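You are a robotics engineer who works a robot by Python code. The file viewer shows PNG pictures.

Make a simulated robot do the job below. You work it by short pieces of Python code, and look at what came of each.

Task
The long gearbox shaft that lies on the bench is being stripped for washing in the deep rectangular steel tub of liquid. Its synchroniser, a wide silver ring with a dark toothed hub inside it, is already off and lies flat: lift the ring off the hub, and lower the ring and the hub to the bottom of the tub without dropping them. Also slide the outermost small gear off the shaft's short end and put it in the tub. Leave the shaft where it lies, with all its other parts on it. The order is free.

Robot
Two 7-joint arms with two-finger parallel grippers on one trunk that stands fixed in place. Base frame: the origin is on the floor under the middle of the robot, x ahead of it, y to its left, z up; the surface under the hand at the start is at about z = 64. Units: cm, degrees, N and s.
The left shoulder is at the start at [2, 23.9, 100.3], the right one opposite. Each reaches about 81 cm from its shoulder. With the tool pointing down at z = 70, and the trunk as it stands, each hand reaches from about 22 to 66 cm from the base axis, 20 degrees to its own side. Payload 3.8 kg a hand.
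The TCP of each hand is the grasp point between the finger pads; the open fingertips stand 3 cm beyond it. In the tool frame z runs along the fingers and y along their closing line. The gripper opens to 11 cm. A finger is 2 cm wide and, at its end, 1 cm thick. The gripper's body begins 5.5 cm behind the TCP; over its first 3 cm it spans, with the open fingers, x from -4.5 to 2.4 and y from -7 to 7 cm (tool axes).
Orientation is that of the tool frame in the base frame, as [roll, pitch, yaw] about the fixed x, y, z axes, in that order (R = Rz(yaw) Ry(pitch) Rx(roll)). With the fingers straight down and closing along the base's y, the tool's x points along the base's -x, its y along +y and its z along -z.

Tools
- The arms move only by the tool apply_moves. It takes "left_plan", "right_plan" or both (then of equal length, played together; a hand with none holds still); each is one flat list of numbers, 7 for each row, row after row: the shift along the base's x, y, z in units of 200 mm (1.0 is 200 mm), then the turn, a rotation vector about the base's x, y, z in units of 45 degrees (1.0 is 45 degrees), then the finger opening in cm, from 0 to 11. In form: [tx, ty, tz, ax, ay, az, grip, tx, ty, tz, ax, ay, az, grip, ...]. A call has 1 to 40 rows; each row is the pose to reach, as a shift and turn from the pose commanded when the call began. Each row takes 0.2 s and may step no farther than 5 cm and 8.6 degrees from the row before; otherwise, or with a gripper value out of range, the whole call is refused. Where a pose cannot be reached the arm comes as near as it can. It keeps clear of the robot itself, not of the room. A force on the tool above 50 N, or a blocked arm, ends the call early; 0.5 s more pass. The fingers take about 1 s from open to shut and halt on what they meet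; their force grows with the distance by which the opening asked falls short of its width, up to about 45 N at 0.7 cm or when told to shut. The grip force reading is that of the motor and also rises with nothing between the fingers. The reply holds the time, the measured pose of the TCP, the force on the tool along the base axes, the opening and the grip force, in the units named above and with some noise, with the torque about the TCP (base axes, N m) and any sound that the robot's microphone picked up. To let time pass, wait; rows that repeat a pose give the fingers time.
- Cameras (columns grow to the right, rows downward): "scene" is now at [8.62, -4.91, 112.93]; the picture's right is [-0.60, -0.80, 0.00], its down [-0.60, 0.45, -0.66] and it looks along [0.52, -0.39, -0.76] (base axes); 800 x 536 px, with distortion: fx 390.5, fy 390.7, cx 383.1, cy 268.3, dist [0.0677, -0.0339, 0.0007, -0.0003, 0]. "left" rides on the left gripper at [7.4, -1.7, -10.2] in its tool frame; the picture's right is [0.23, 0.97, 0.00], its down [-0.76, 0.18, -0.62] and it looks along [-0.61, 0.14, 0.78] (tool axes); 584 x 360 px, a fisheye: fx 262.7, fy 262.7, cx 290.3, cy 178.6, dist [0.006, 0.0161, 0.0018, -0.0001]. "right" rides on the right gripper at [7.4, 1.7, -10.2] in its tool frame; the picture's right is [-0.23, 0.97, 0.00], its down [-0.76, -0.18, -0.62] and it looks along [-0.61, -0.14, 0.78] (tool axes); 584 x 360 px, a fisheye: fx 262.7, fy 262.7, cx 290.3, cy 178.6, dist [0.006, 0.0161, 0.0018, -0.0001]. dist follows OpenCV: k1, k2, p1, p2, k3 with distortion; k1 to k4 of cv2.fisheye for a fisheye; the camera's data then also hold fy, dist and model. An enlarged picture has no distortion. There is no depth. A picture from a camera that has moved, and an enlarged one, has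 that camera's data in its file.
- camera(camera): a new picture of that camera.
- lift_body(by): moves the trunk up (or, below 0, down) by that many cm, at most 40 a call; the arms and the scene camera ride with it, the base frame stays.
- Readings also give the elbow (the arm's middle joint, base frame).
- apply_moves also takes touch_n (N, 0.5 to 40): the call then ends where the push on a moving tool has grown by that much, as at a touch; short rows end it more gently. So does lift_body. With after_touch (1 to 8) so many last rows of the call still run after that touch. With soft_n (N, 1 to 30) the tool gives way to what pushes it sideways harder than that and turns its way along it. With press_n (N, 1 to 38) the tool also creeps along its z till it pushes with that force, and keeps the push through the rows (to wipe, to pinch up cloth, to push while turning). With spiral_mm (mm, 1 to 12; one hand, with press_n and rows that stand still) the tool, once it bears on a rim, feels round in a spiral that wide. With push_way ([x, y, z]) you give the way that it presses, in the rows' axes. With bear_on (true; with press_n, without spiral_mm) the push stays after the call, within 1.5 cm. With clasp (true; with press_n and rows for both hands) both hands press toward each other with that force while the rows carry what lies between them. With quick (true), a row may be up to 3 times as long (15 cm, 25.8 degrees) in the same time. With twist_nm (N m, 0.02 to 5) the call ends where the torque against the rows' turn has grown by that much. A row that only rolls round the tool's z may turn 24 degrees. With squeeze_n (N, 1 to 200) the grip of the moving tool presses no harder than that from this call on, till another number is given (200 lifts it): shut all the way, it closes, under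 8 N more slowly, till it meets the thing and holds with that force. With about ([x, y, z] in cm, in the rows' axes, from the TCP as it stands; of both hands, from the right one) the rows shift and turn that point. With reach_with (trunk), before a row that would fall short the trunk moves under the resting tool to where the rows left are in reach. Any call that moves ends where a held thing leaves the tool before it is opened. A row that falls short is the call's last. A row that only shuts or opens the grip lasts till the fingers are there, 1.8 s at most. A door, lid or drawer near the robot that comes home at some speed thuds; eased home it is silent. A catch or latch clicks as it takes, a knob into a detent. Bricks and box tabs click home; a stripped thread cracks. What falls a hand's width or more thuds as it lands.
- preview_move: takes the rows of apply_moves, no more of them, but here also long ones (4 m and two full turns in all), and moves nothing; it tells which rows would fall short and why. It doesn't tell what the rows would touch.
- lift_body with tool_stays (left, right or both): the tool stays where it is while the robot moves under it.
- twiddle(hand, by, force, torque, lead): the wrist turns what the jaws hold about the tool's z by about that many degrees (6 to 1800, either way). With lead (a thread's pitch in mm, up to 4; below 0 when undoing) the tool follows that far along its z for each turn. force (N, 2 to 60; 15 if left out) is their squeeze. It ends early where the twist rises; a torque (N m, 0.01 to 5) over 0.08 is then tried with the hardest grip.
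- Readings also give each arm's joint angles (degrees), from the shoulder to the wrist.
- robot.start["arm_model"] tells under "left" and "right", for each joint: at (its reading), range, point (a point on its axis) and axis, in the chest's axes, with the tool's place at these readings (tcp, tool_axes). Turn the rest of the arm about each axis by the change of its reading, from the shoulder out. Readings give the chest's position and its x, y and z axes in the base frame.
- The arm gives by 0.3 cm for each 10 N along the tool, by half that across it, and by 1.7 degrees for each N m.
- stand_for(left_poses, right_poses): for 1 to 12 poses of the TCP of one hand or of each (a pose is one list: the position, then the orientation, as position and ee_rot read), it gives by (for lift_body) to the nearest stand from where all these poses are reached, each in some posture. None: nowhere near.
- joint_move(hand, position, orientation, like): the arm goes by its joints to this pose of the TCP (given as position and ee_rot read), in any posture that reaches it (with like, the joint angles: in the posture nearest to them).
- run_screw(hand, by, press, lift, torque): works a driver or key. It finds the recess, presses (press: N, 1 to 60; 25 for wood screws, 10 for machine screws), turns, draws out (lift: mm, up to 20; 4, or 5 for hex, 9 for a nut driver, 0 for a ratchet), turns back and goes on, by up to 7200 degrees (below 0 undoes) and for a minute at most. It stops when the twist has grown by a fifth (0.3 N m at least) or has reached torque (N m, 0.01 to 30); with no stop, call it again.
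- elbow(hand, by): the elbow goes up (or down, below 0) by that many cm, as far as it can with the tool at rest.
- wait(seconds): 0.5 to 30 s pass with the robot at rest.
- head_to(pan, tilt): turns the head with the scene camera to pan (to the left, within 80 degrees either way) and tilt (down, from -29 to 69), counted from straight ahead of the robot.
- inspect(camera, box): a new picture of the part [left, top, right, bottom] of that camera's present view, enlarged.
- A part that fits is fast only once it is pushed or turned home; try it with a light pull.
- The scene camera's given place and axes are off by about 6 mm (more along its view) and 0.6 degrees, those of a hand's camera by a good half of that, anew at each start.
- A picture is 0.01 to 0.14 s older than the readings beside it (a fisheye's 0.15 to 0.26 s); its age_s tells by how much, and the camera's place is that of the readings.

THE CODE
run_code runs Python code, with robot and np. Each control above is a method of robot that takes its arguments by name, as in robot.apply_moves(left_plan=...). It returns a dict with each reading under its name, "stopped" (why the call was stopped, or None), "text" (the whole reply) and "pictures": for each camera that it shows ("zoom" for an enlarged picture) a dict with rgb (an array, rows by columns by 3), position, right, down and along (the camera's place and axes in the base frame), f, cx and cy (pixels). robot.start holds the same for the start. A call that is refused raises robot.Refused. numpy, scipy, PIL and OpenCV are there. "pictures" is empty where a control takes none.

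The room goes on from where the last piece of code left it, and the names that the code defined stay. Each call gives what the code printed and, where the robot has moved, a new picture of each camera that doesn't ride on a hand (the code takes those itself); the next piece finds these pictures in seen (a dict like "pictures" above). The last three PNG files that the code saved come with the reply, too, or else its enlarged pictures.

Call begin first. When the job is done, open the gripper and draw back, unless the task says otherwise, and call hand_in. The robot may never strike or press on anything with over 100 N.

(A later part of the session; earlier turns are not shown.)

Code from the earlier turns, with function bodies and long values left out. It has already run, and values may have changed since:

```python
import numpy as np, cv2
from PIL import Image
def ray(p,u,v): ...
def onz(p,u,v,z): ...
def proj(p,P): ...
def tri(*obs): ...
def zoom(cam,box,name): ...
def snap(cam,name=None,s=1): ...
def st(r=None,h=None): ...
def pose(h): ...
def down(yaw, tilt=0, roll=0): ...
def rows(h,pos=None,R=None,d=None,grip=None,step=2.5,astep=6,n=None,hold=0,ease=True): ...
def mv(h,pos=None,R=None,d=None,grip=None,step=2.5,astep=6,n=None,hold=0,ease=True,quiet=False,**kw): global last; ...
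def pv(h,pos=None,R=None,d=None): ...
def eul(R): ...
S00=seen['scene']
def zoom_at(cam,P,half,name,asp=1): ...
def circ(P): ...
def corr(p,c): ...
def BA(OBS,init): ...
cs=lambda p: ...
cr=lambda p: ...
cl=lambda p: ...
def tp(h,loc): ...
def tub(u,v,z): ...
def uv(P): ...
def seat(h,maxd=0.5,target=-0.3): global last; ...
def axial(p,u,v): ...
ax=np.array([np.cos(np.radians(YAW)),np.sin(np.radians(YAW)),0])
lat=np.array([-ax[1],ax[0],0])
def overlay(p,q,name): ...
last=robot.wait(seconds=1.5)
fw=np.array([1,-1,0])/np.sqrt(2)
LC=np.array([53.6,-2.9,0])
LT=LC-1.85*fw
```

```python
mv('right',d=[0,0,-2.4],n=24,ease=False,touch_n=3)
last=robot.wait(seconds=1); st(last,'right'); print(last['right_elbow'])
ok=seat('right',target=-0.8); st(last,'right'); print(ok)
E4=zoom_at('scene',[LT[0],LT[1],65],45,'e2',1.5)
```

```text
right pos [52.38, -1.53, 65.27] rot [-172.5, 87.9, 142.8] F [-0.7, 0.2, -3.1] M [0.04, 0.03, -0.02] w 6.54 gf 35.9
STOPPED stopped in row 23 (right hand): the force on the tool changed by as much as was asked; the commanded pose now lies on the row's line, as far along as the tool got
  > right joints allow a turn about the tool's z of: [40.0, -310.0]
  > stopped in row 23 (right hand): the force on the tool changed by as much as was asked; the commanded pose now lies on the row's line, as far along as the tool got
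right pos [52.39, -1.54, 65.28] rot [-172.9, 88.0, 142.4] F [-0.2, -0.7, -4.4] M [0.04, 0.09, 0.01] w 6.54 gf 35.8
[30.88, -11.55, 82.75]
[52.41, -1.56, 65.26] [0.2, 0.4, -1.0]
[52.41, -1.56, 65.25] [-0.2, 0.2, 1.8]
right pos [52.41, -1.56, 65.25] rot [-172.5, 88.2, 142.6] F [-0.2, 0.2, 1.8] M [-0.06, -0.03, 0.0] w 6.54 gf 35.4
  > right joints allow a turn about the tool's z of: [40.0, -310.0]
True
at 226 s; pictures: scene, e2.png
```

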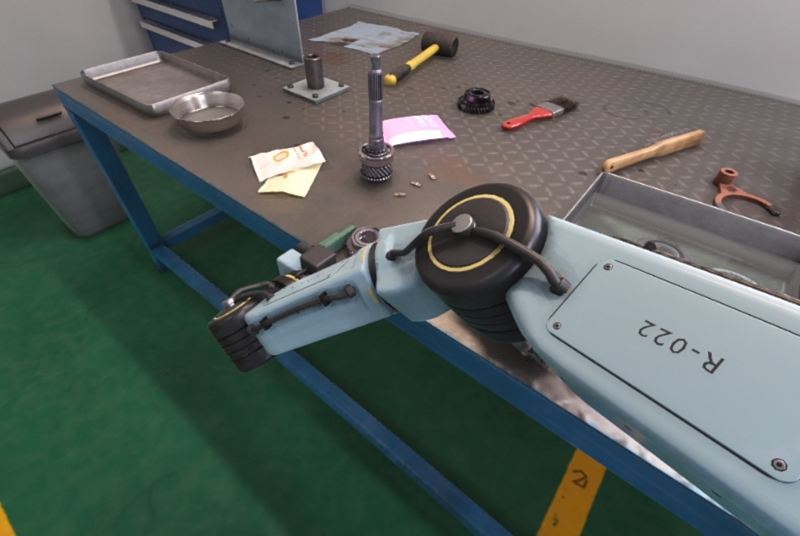

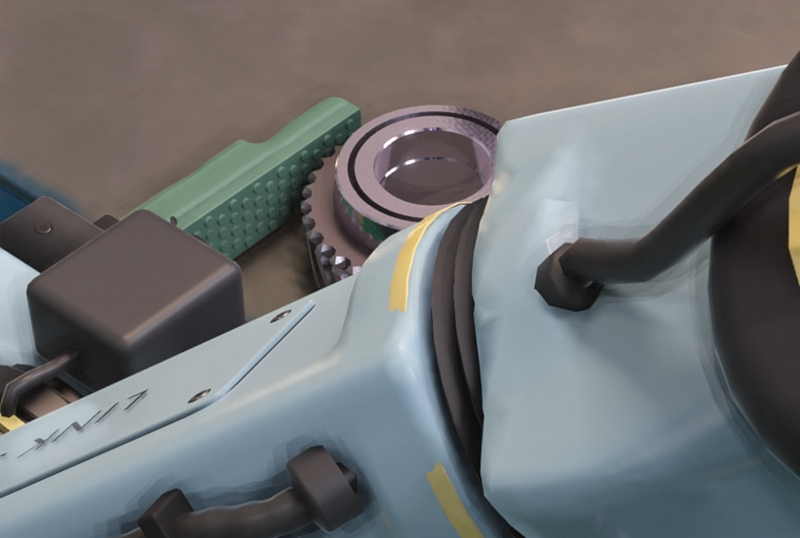

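```python
mv('right',grip=8.6,n=1,hold=2)
mv('right',d=[0,0,4],step=0.8,touch_n=5)
if not last['stopped']:
    mv('right',[LT[0],LT[1],78],step=1.5)
    mv('right',[LT[0],LT[1],80],down(-45),astep=5)
    mv('right',[LC[0],LC[1],77],down(20),hold=2)
    print(last['right_joint angles'],last['right_elbow'])
    robot.head_to(pan=-25,tilt=49)
    H2=zoom_at('right',[LC[0],LC[1],66.5],60,'h1')
```

```text
right pos [52.41, -1.56, 65.26] rot [-172.8, 88.1, 142.4] F [0.2, 0.1, 1.1] M [0.01, 0.0, 0.01] w 8.64 gf 0.1
  > right joints allow a turn about the tool's z of: [40.0, -310.0]
right pos [52.44, -1.65, 69.14] rot [-173.1, 88.1, 142.2] F [-0.8, 0.2, -0.3] M [0.0, -0.03, 0.0] w 8.64 gf 0.0
  > right joints allow a turn about the tool's z of: [30.0, -310.0]
right pos [52.33, -1.38, 78.09] rot [-172.3, 88.1, 143.0] F [-0.1, 0.5, 0.9] M [0.0, -0.02, -0.01] w 8.64 gf 0.1
  > right joints allow a turn about the tool's z of: [40.0, -310.0]
right pos [52.17, -1.68, 79.92] rot [-179.8, 0.1, 135.0] F [0.2, -0.5, -0.8] M [0.0, 0.0, -0.01] w 8.64 gf 0.0
  > right joints allow a turn about the tool's z of: [70.0, -270.0]
right pos [53.7, -3.05, 77.1] rot [179.9, -0.2, -160.0] F [0.2, -0.5, 0.8] M [0.0, 0.02, -0.03] w 8.64 gf 0.1
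  > right joints allow a turn about the tool's z of: [140.0, -200.0]
[93.9, 8.1, -86.1, 62.8, 91.6, -95.8, 34.9] [34.19, -25.46, 92.84]
at 244 s; pictures: scene, h1.png
```

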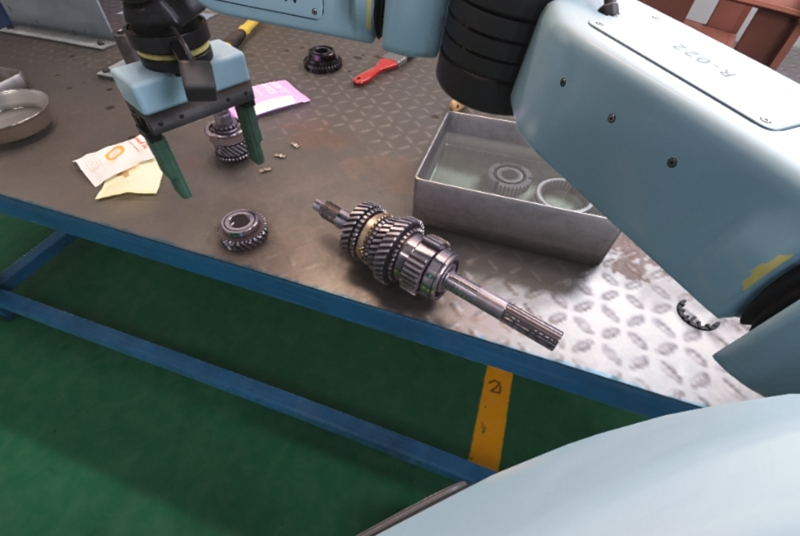

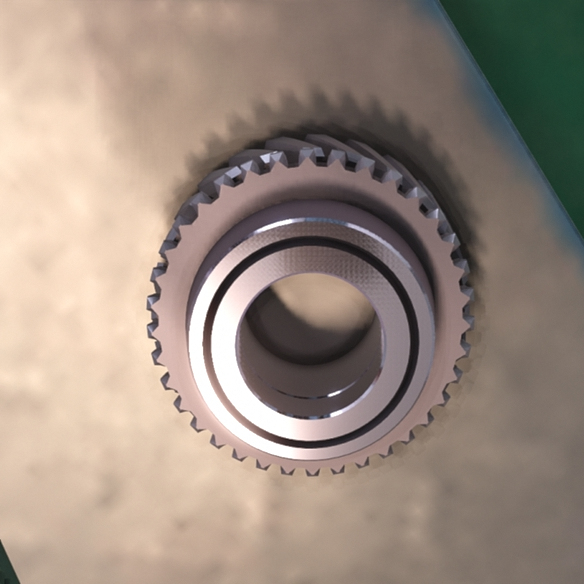

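```python
GB=onz(cr(H2),311,345,66.8); print(GB)
mv('right',[GB[0],GB[1],72],down(20),grip=8.6)
mv('right',[GB[0],GB[1],67.4],down(20),step=1,touch_n=4)
mv('right',[GB[0],GB[1],67.35],down(20),n=1,hold=2)
mv('right',grip=7.2,n=2,squeeze_n=30)
mv('right',grip=0,n=1,hold=4,squeeze_n=30)
zg=last['right_position'][2]
mv('right',d=[0,0,1.5],n=6,hold=4,ease=False)
p=snap('right','r3',2)
```

```text
[53.77 -3.   66.8 ]
right pos [53.64, -3.04, 71.83] rot [179.9, -0.2, -160.1] F [-0.9, -0.3, -0.2] M [0.0, -0.03, -0.03] w 8.64 gf 0.0
  > right joints allow a turn about the tool's z of: [130.0, -200.0]
right pos [53.74, -3.02, 67.49] rot [-179.7, 0.1, -160.2] F [0.3, -0.1, 0.0] M [0.03, -0.04, -0.01] w 8.64 gf 0.1
  > right joints allow a turn about the tool's z of: [140.0, -200.0]
right pos [53.85, -2.92, 67.35] rot [-179.7, 0.1, -160.0] F [0.0, 0.2, 0.0] M [0.03, 0.01, 0.03] w 8.64 gf 0.1
  > right joints allow a turn about the tool's z of: [140.0, -200.0]
right pos [53.87, -2.87, 67.31] rot [179.9, 0.0, -160.0] F [0.7, 0.0, 0.4] M [0.03, -0.02, -0.03] w 7.22 gf 0.1
  > right joints allow a turn about the tool's z of: [140.0, -200.0]
right pos [53.88, -2.9, 67.31] rot [179.9, 0.0, -160.0] F [0.0, 0.1, -0.2] M [0.02, -0.02, 0.02] w 6.57 gf 26.8
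  > right joints allow a turn about the tool's z of: [140.0, -200.0]
right pos [53.96, -2.92, 68.91] rot [179.9, 0.0, -160.0] F [0.3, 0.3, -4.4] M [0.01, 0.01, 0.01] w 6.57 gf 27.0
  > right joints allow a turn about the tool's z of: [130.0, -200.0]
at 253 s; pictures: scene, r3.png
```

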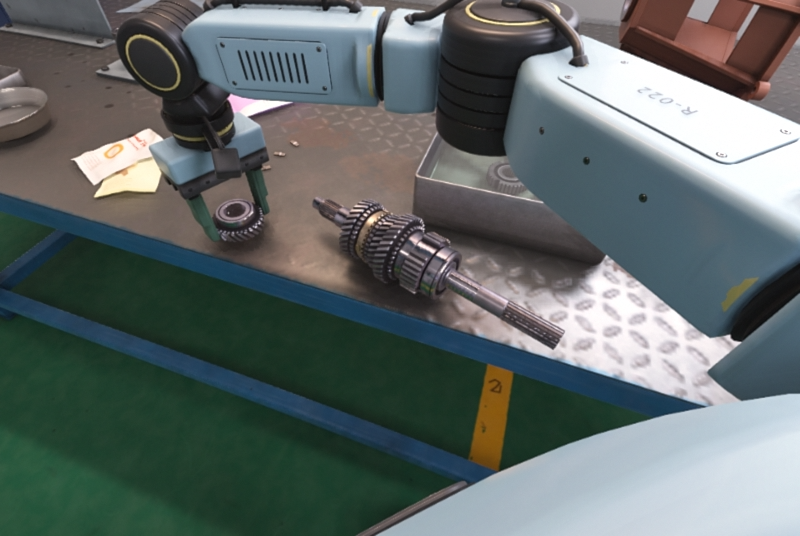

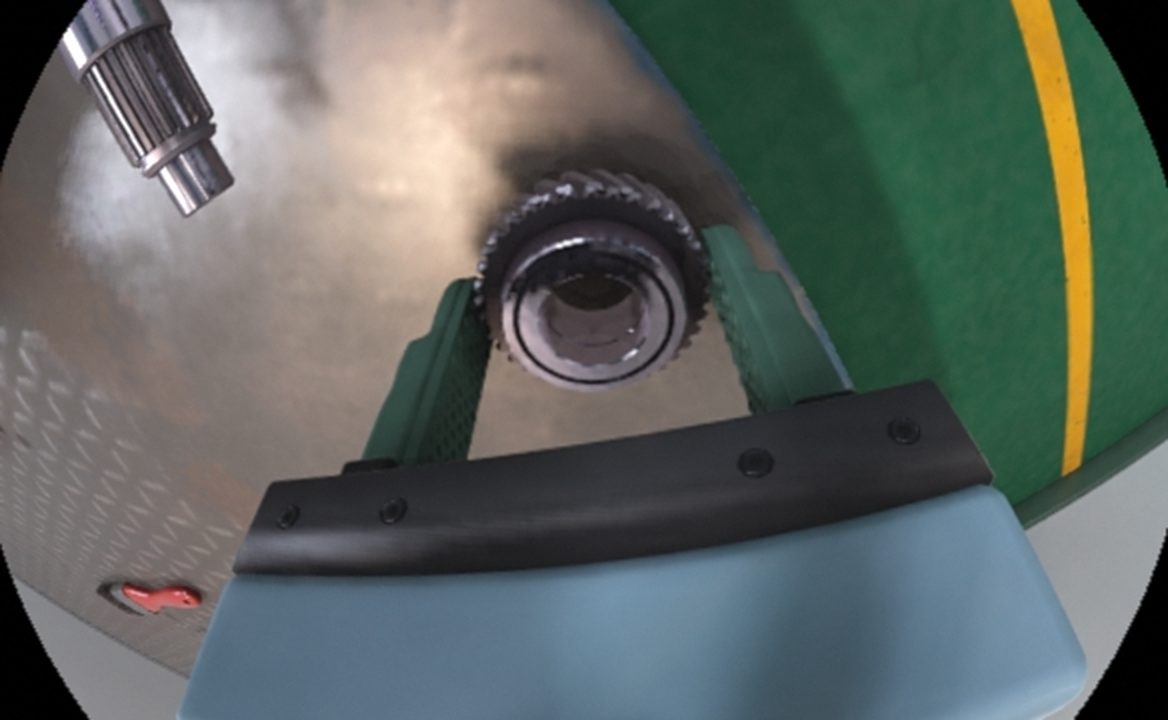

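```python
mv('right',d=[0,0,11.5],step=2)
mv('right',tub(7.5,-2.0,80),down(45),step=2,hold=1)
mv('right',tub(7.5,-2.0,76),down(45),step=1.2,hold=2)
robot.head_to(pan=-37,tilt=49)
p=snap('right','r3',2)
im=np.array(Image.open('r3.png'))
for (a,b) in [((-12.7,9.15),(12.7,9.15)),((12.7,9.15),(12.7,-9.15)),((12.7,-9.15),(-12.7,-9.15))]:
    for s in np.linspace(0,1,30):
        x=proj(cr(p),tub(a[0]+s*(b[0]-a[0]),a[1]+s*(b[1]-a[1]),71.7))[0]*2
        cv2.circle(im,(int(x[0]),int(x[1])),2,(255,0,0),-1)
Image.fromarray(im).save('r3.png')
```

```text
right pos [53.98, -2.81, 80.27] rot [179.9, 0.0, -160.0] F [0.0, -0.3, -3.6] M [0.02, -0.01, -0.02] w 6.57 gf 26.8
  > right joints allow a turn about the tool's z of: [140.0, -200.0]
right pos [47.57, -34.68, 79.98] rot [-179.8, 0.3, -134.8] F [-0.5, -0.7, -3.7] M [0.01, 0.03, -0.02] w 6.57 gf 26.4
  > right joints allow a turn about the tool's z of: [180.0, -160.0]
right pos [48.02, -34.52, 76.07] rot [180.0, -0.3, -134.9] F [-0.3, 0.5, -2.9] M [0.01, -0.03, -0.01] w 6.57 gf 26.9
  > right joints allow a turn about the tool's z of: [180.0, -160.0]
at 263 s; pictures: scene, r3.png
```

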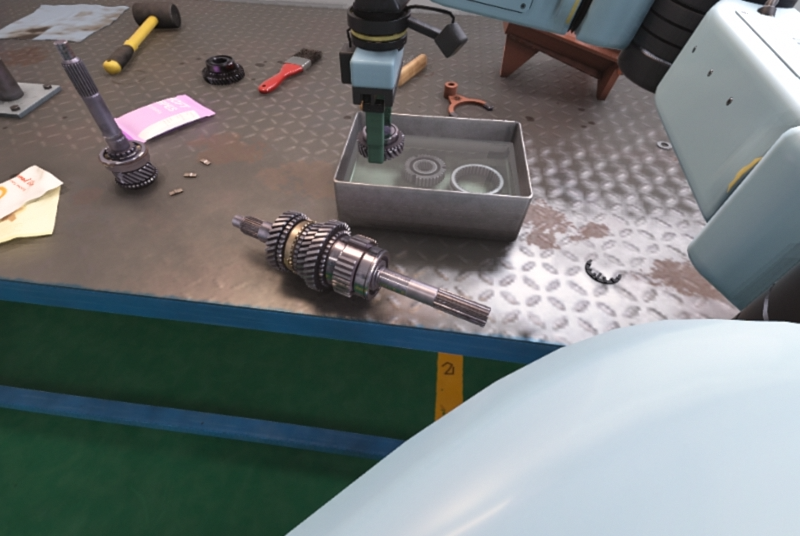

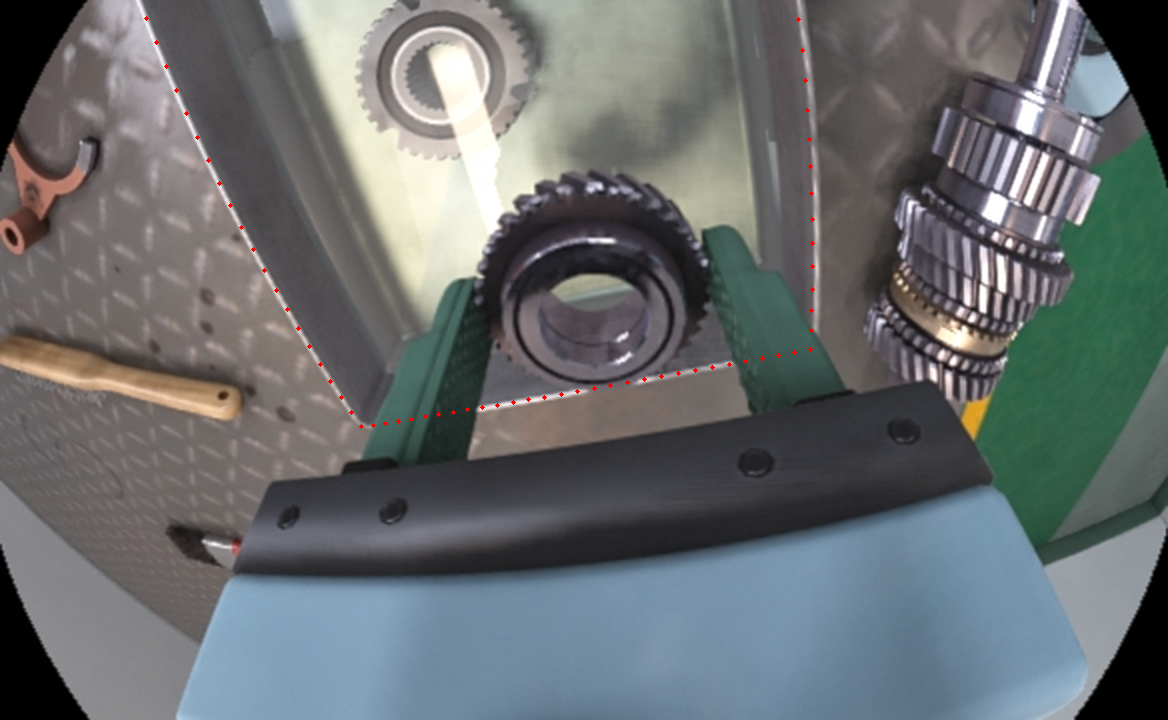

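```python
mv('right',tub(7.5,-2.0,72.5),down(45),step=1.0,touch_n=4)
if not last['stopped']: mv('right',tub(7.5,-2.0,68.6),down(45),step=0.5,ease=False,touch_n=4)
last=robot.wait(seconds=0.6); st(last,'right')
if last['right_position'][2]<69.0:
    mv('right',d=[0,0,-1.4],n=14,ease=False,touch_n=3)
    last=robot.wait(seconds=1); st(last,'right')
    ok=seat('right',target=-0.8); print(ok)
p=snap('right','r4',2)
```

```text
right pos [47.71, -34.52, 72.33] rot [179.7, 0.1, -135.0] F [-0.2, 0.7, -2.9] M [-0.05, -0.03, 0.0] w 6.57 gf 26.5
  > right joints allow a turn about the tool's z of: [180.0, -160.0]
right pos [47.64, -34.79, 68.87] rot [-179.8, 0.2, -135.0] F [0.2, -0.1, -3.0] M [0.03, 0.0, -0.06] w 6.57 gf 26.3
  > right joints allow a turn about the tool's z of: [180.0, -160.0]
right pos [47.68, -34.82, 68.88] rot [-179.8, 0.2, -135.0] F [0.4, -0.7, -4.0] M [0.02, 0.0, 0.03] w 6.57 gf 27.0
right pos [47.62, -34.77, 67.68] rot [-179.8, 0.2, -135.0] F [-0.4, -0.7, -1.8] M [0.04, 0.01, -0.01] w 6.57 gf 27.0
STOPPED stopped in row 13 (right hand): the force on the tool changed by as much as was asked; the commanded pose now lies on the row's line, as far along as the tool got
  > right joints allow a turn about the tool's z of: [180.0, -160.0]
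  > stopped in row 13 (right hand): the force on the tool changed by as much as was asked; the commanded pose now lies on the row's line, as far along as the tool got
right pos [47.62, -34.77, 67.68] rot [-179.8, 0.2, -135.0] F [-0.1, 0.6, -2.6] M [-0.01, 0.04, 0.03] w 6.57 gf 26.6
[47.62, -34.78, 67.68] [0.3, -1.3, -0.7]
True
at 273 s; pictures: scene, r4.png
```

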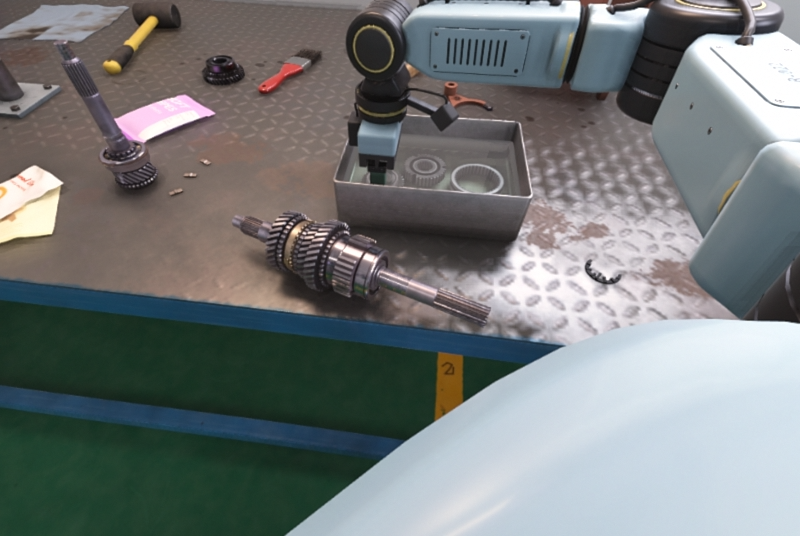

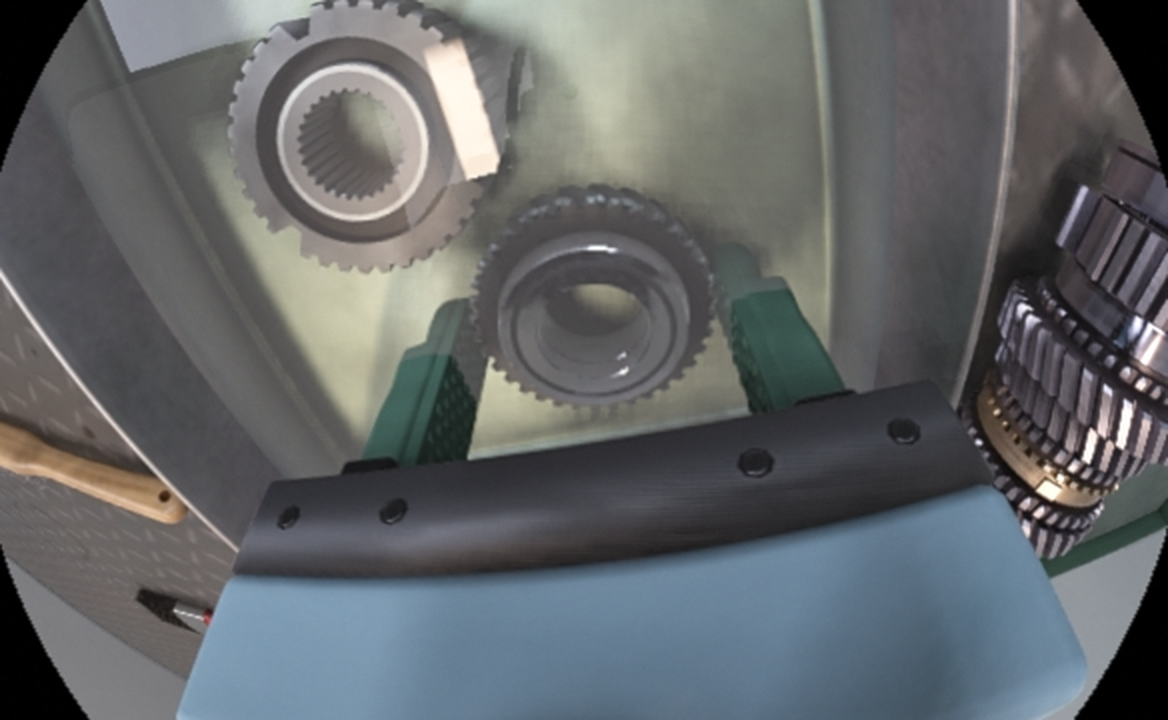

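```python
mv('right',grip=7.8,n=1,hold=2)
mv('right',d=[0,0,12],step=1.2)
last=robot.wait(seconds=3)
mv('right',tub(0,2,86),down(-20),grip=11,hold=2)
p=snap('right','f1',2)
last=robot.lift_body(by=10)
mv('right',[35,-46.7,99],down(0),hold=2)
last=robot.wait(seconds=2); st()
SF=robot.camera(camera='scene')['pictures']['scene']
print(SF['position'],SF['along'],S00['position'],S00['along'])
Image.fromarray(np.vstack([S00['rgb'][:400],SF['rgb'][:400]])).save('f2.png')
zoom('scene',[220,140,540,380],'f3');
```

```text
right pos [47.65, -34.76, 67.55] rot [-179.9, 0.2, -135.0] F [0.3, 0.2, -0.5] M [0.01, 0.02, 0.01] w 7.82 gf 0.0
  > right joints allow a turn about the tool's z of: [180.0, -160.0]
right pos [47.55, -34.81, 79.68] rot [-179.9, 0.2, -135.0] F [-0.1, -0.5, 0.1] M [0.0, 0.0, -0.01] w 7.82 gf 0.0
  > right joints allow a turn about the tool's z of: [180.0, -160.0]
right pos [45.58, -42.81, 86.13] rot [180.0, -0.3, 160.0] F [0.1, 0.3, 0.4] M [-0.01, 0.02, 0.0] w 11.01 gf 0.0
  > right joints allow a turn about the tool's z of: [120.0, -210.0]
right pos [35.1, -46.77, 99.22] rot [179.9, 0.2, 179.7] F [0.7, -0.4, -0.1] M [-0.02, 0.02, 0.01] w 11.01 gf 0.1
  > right joints allow a turn about the tool's z of: [140.0, -190.0]
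left pos [23.87, 38.01, 95.96] rot [179.9, 0.3, 180.0] F [0.3, 0.4, -0.7] M [0.01, -0.02, 0.0] w 11.0 gf 0.1
right pos [35.07, -46.76, 99.23] rot [179.9, 0.2, 179.6] F [0.2, 0.6, -0.1] M [0.01, -0.01, 0.01] w 11.01 gf 0.2
[  8.63  -4.92 114.07] [ 0.52 -0.39 -0.75] [  8.62  -4.92 112.81] [ 0.52 -0.39 -0.76]
at 290 s; pictures: scene, f1.png, f2.png, f3.png
```

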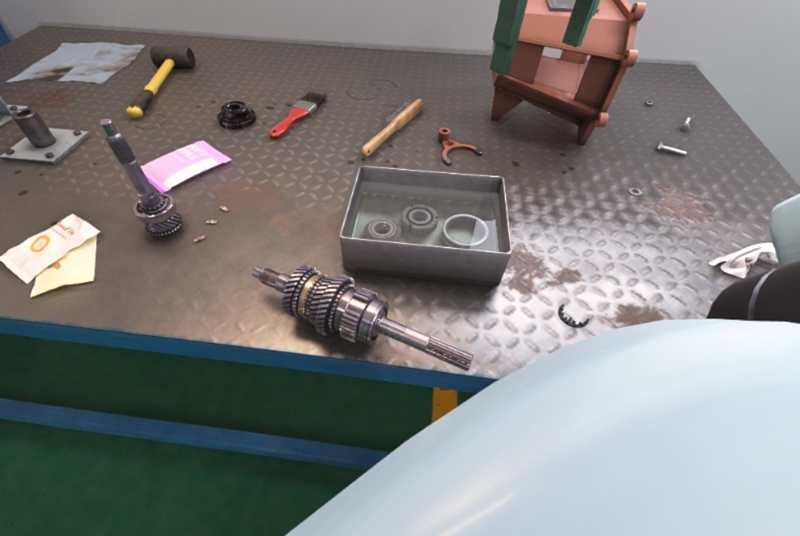

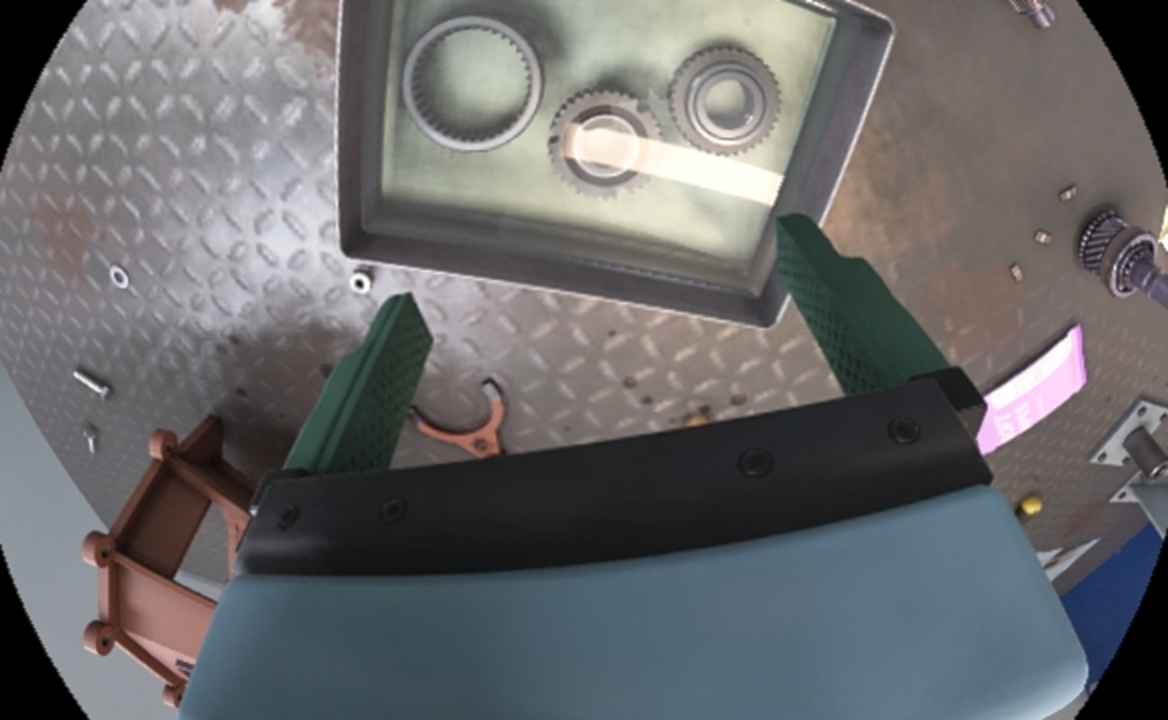

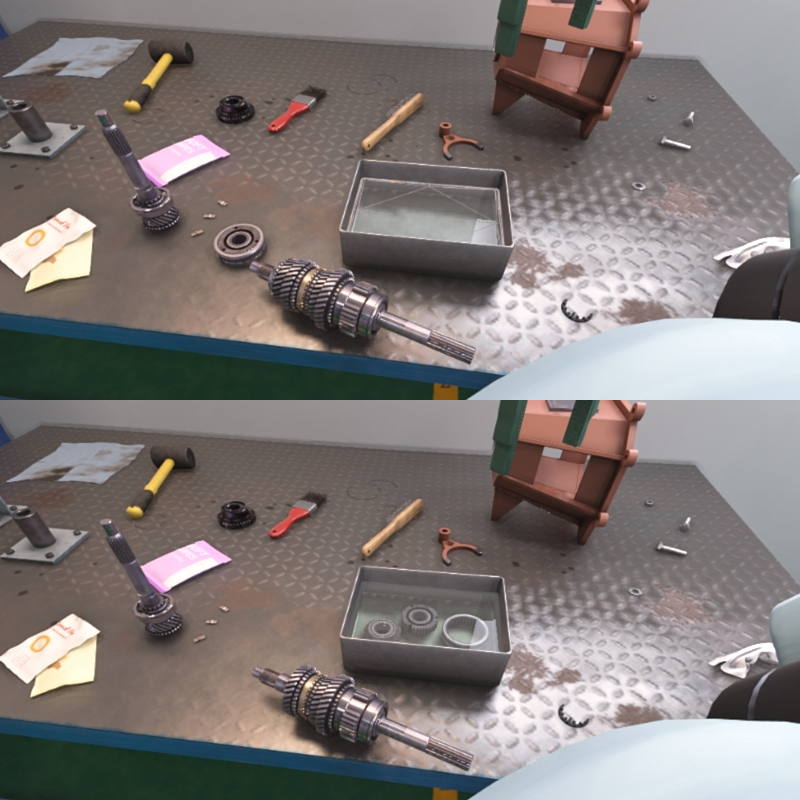

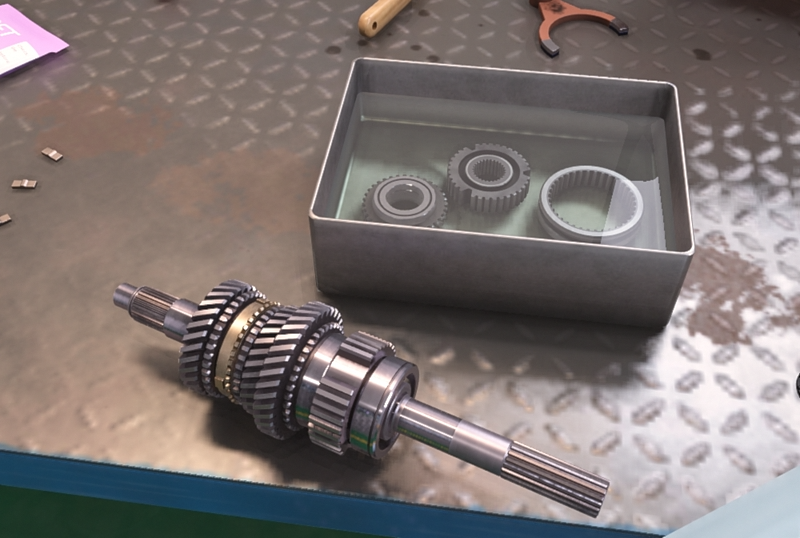

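Request:
hand_in()

```text
Handed in.
```

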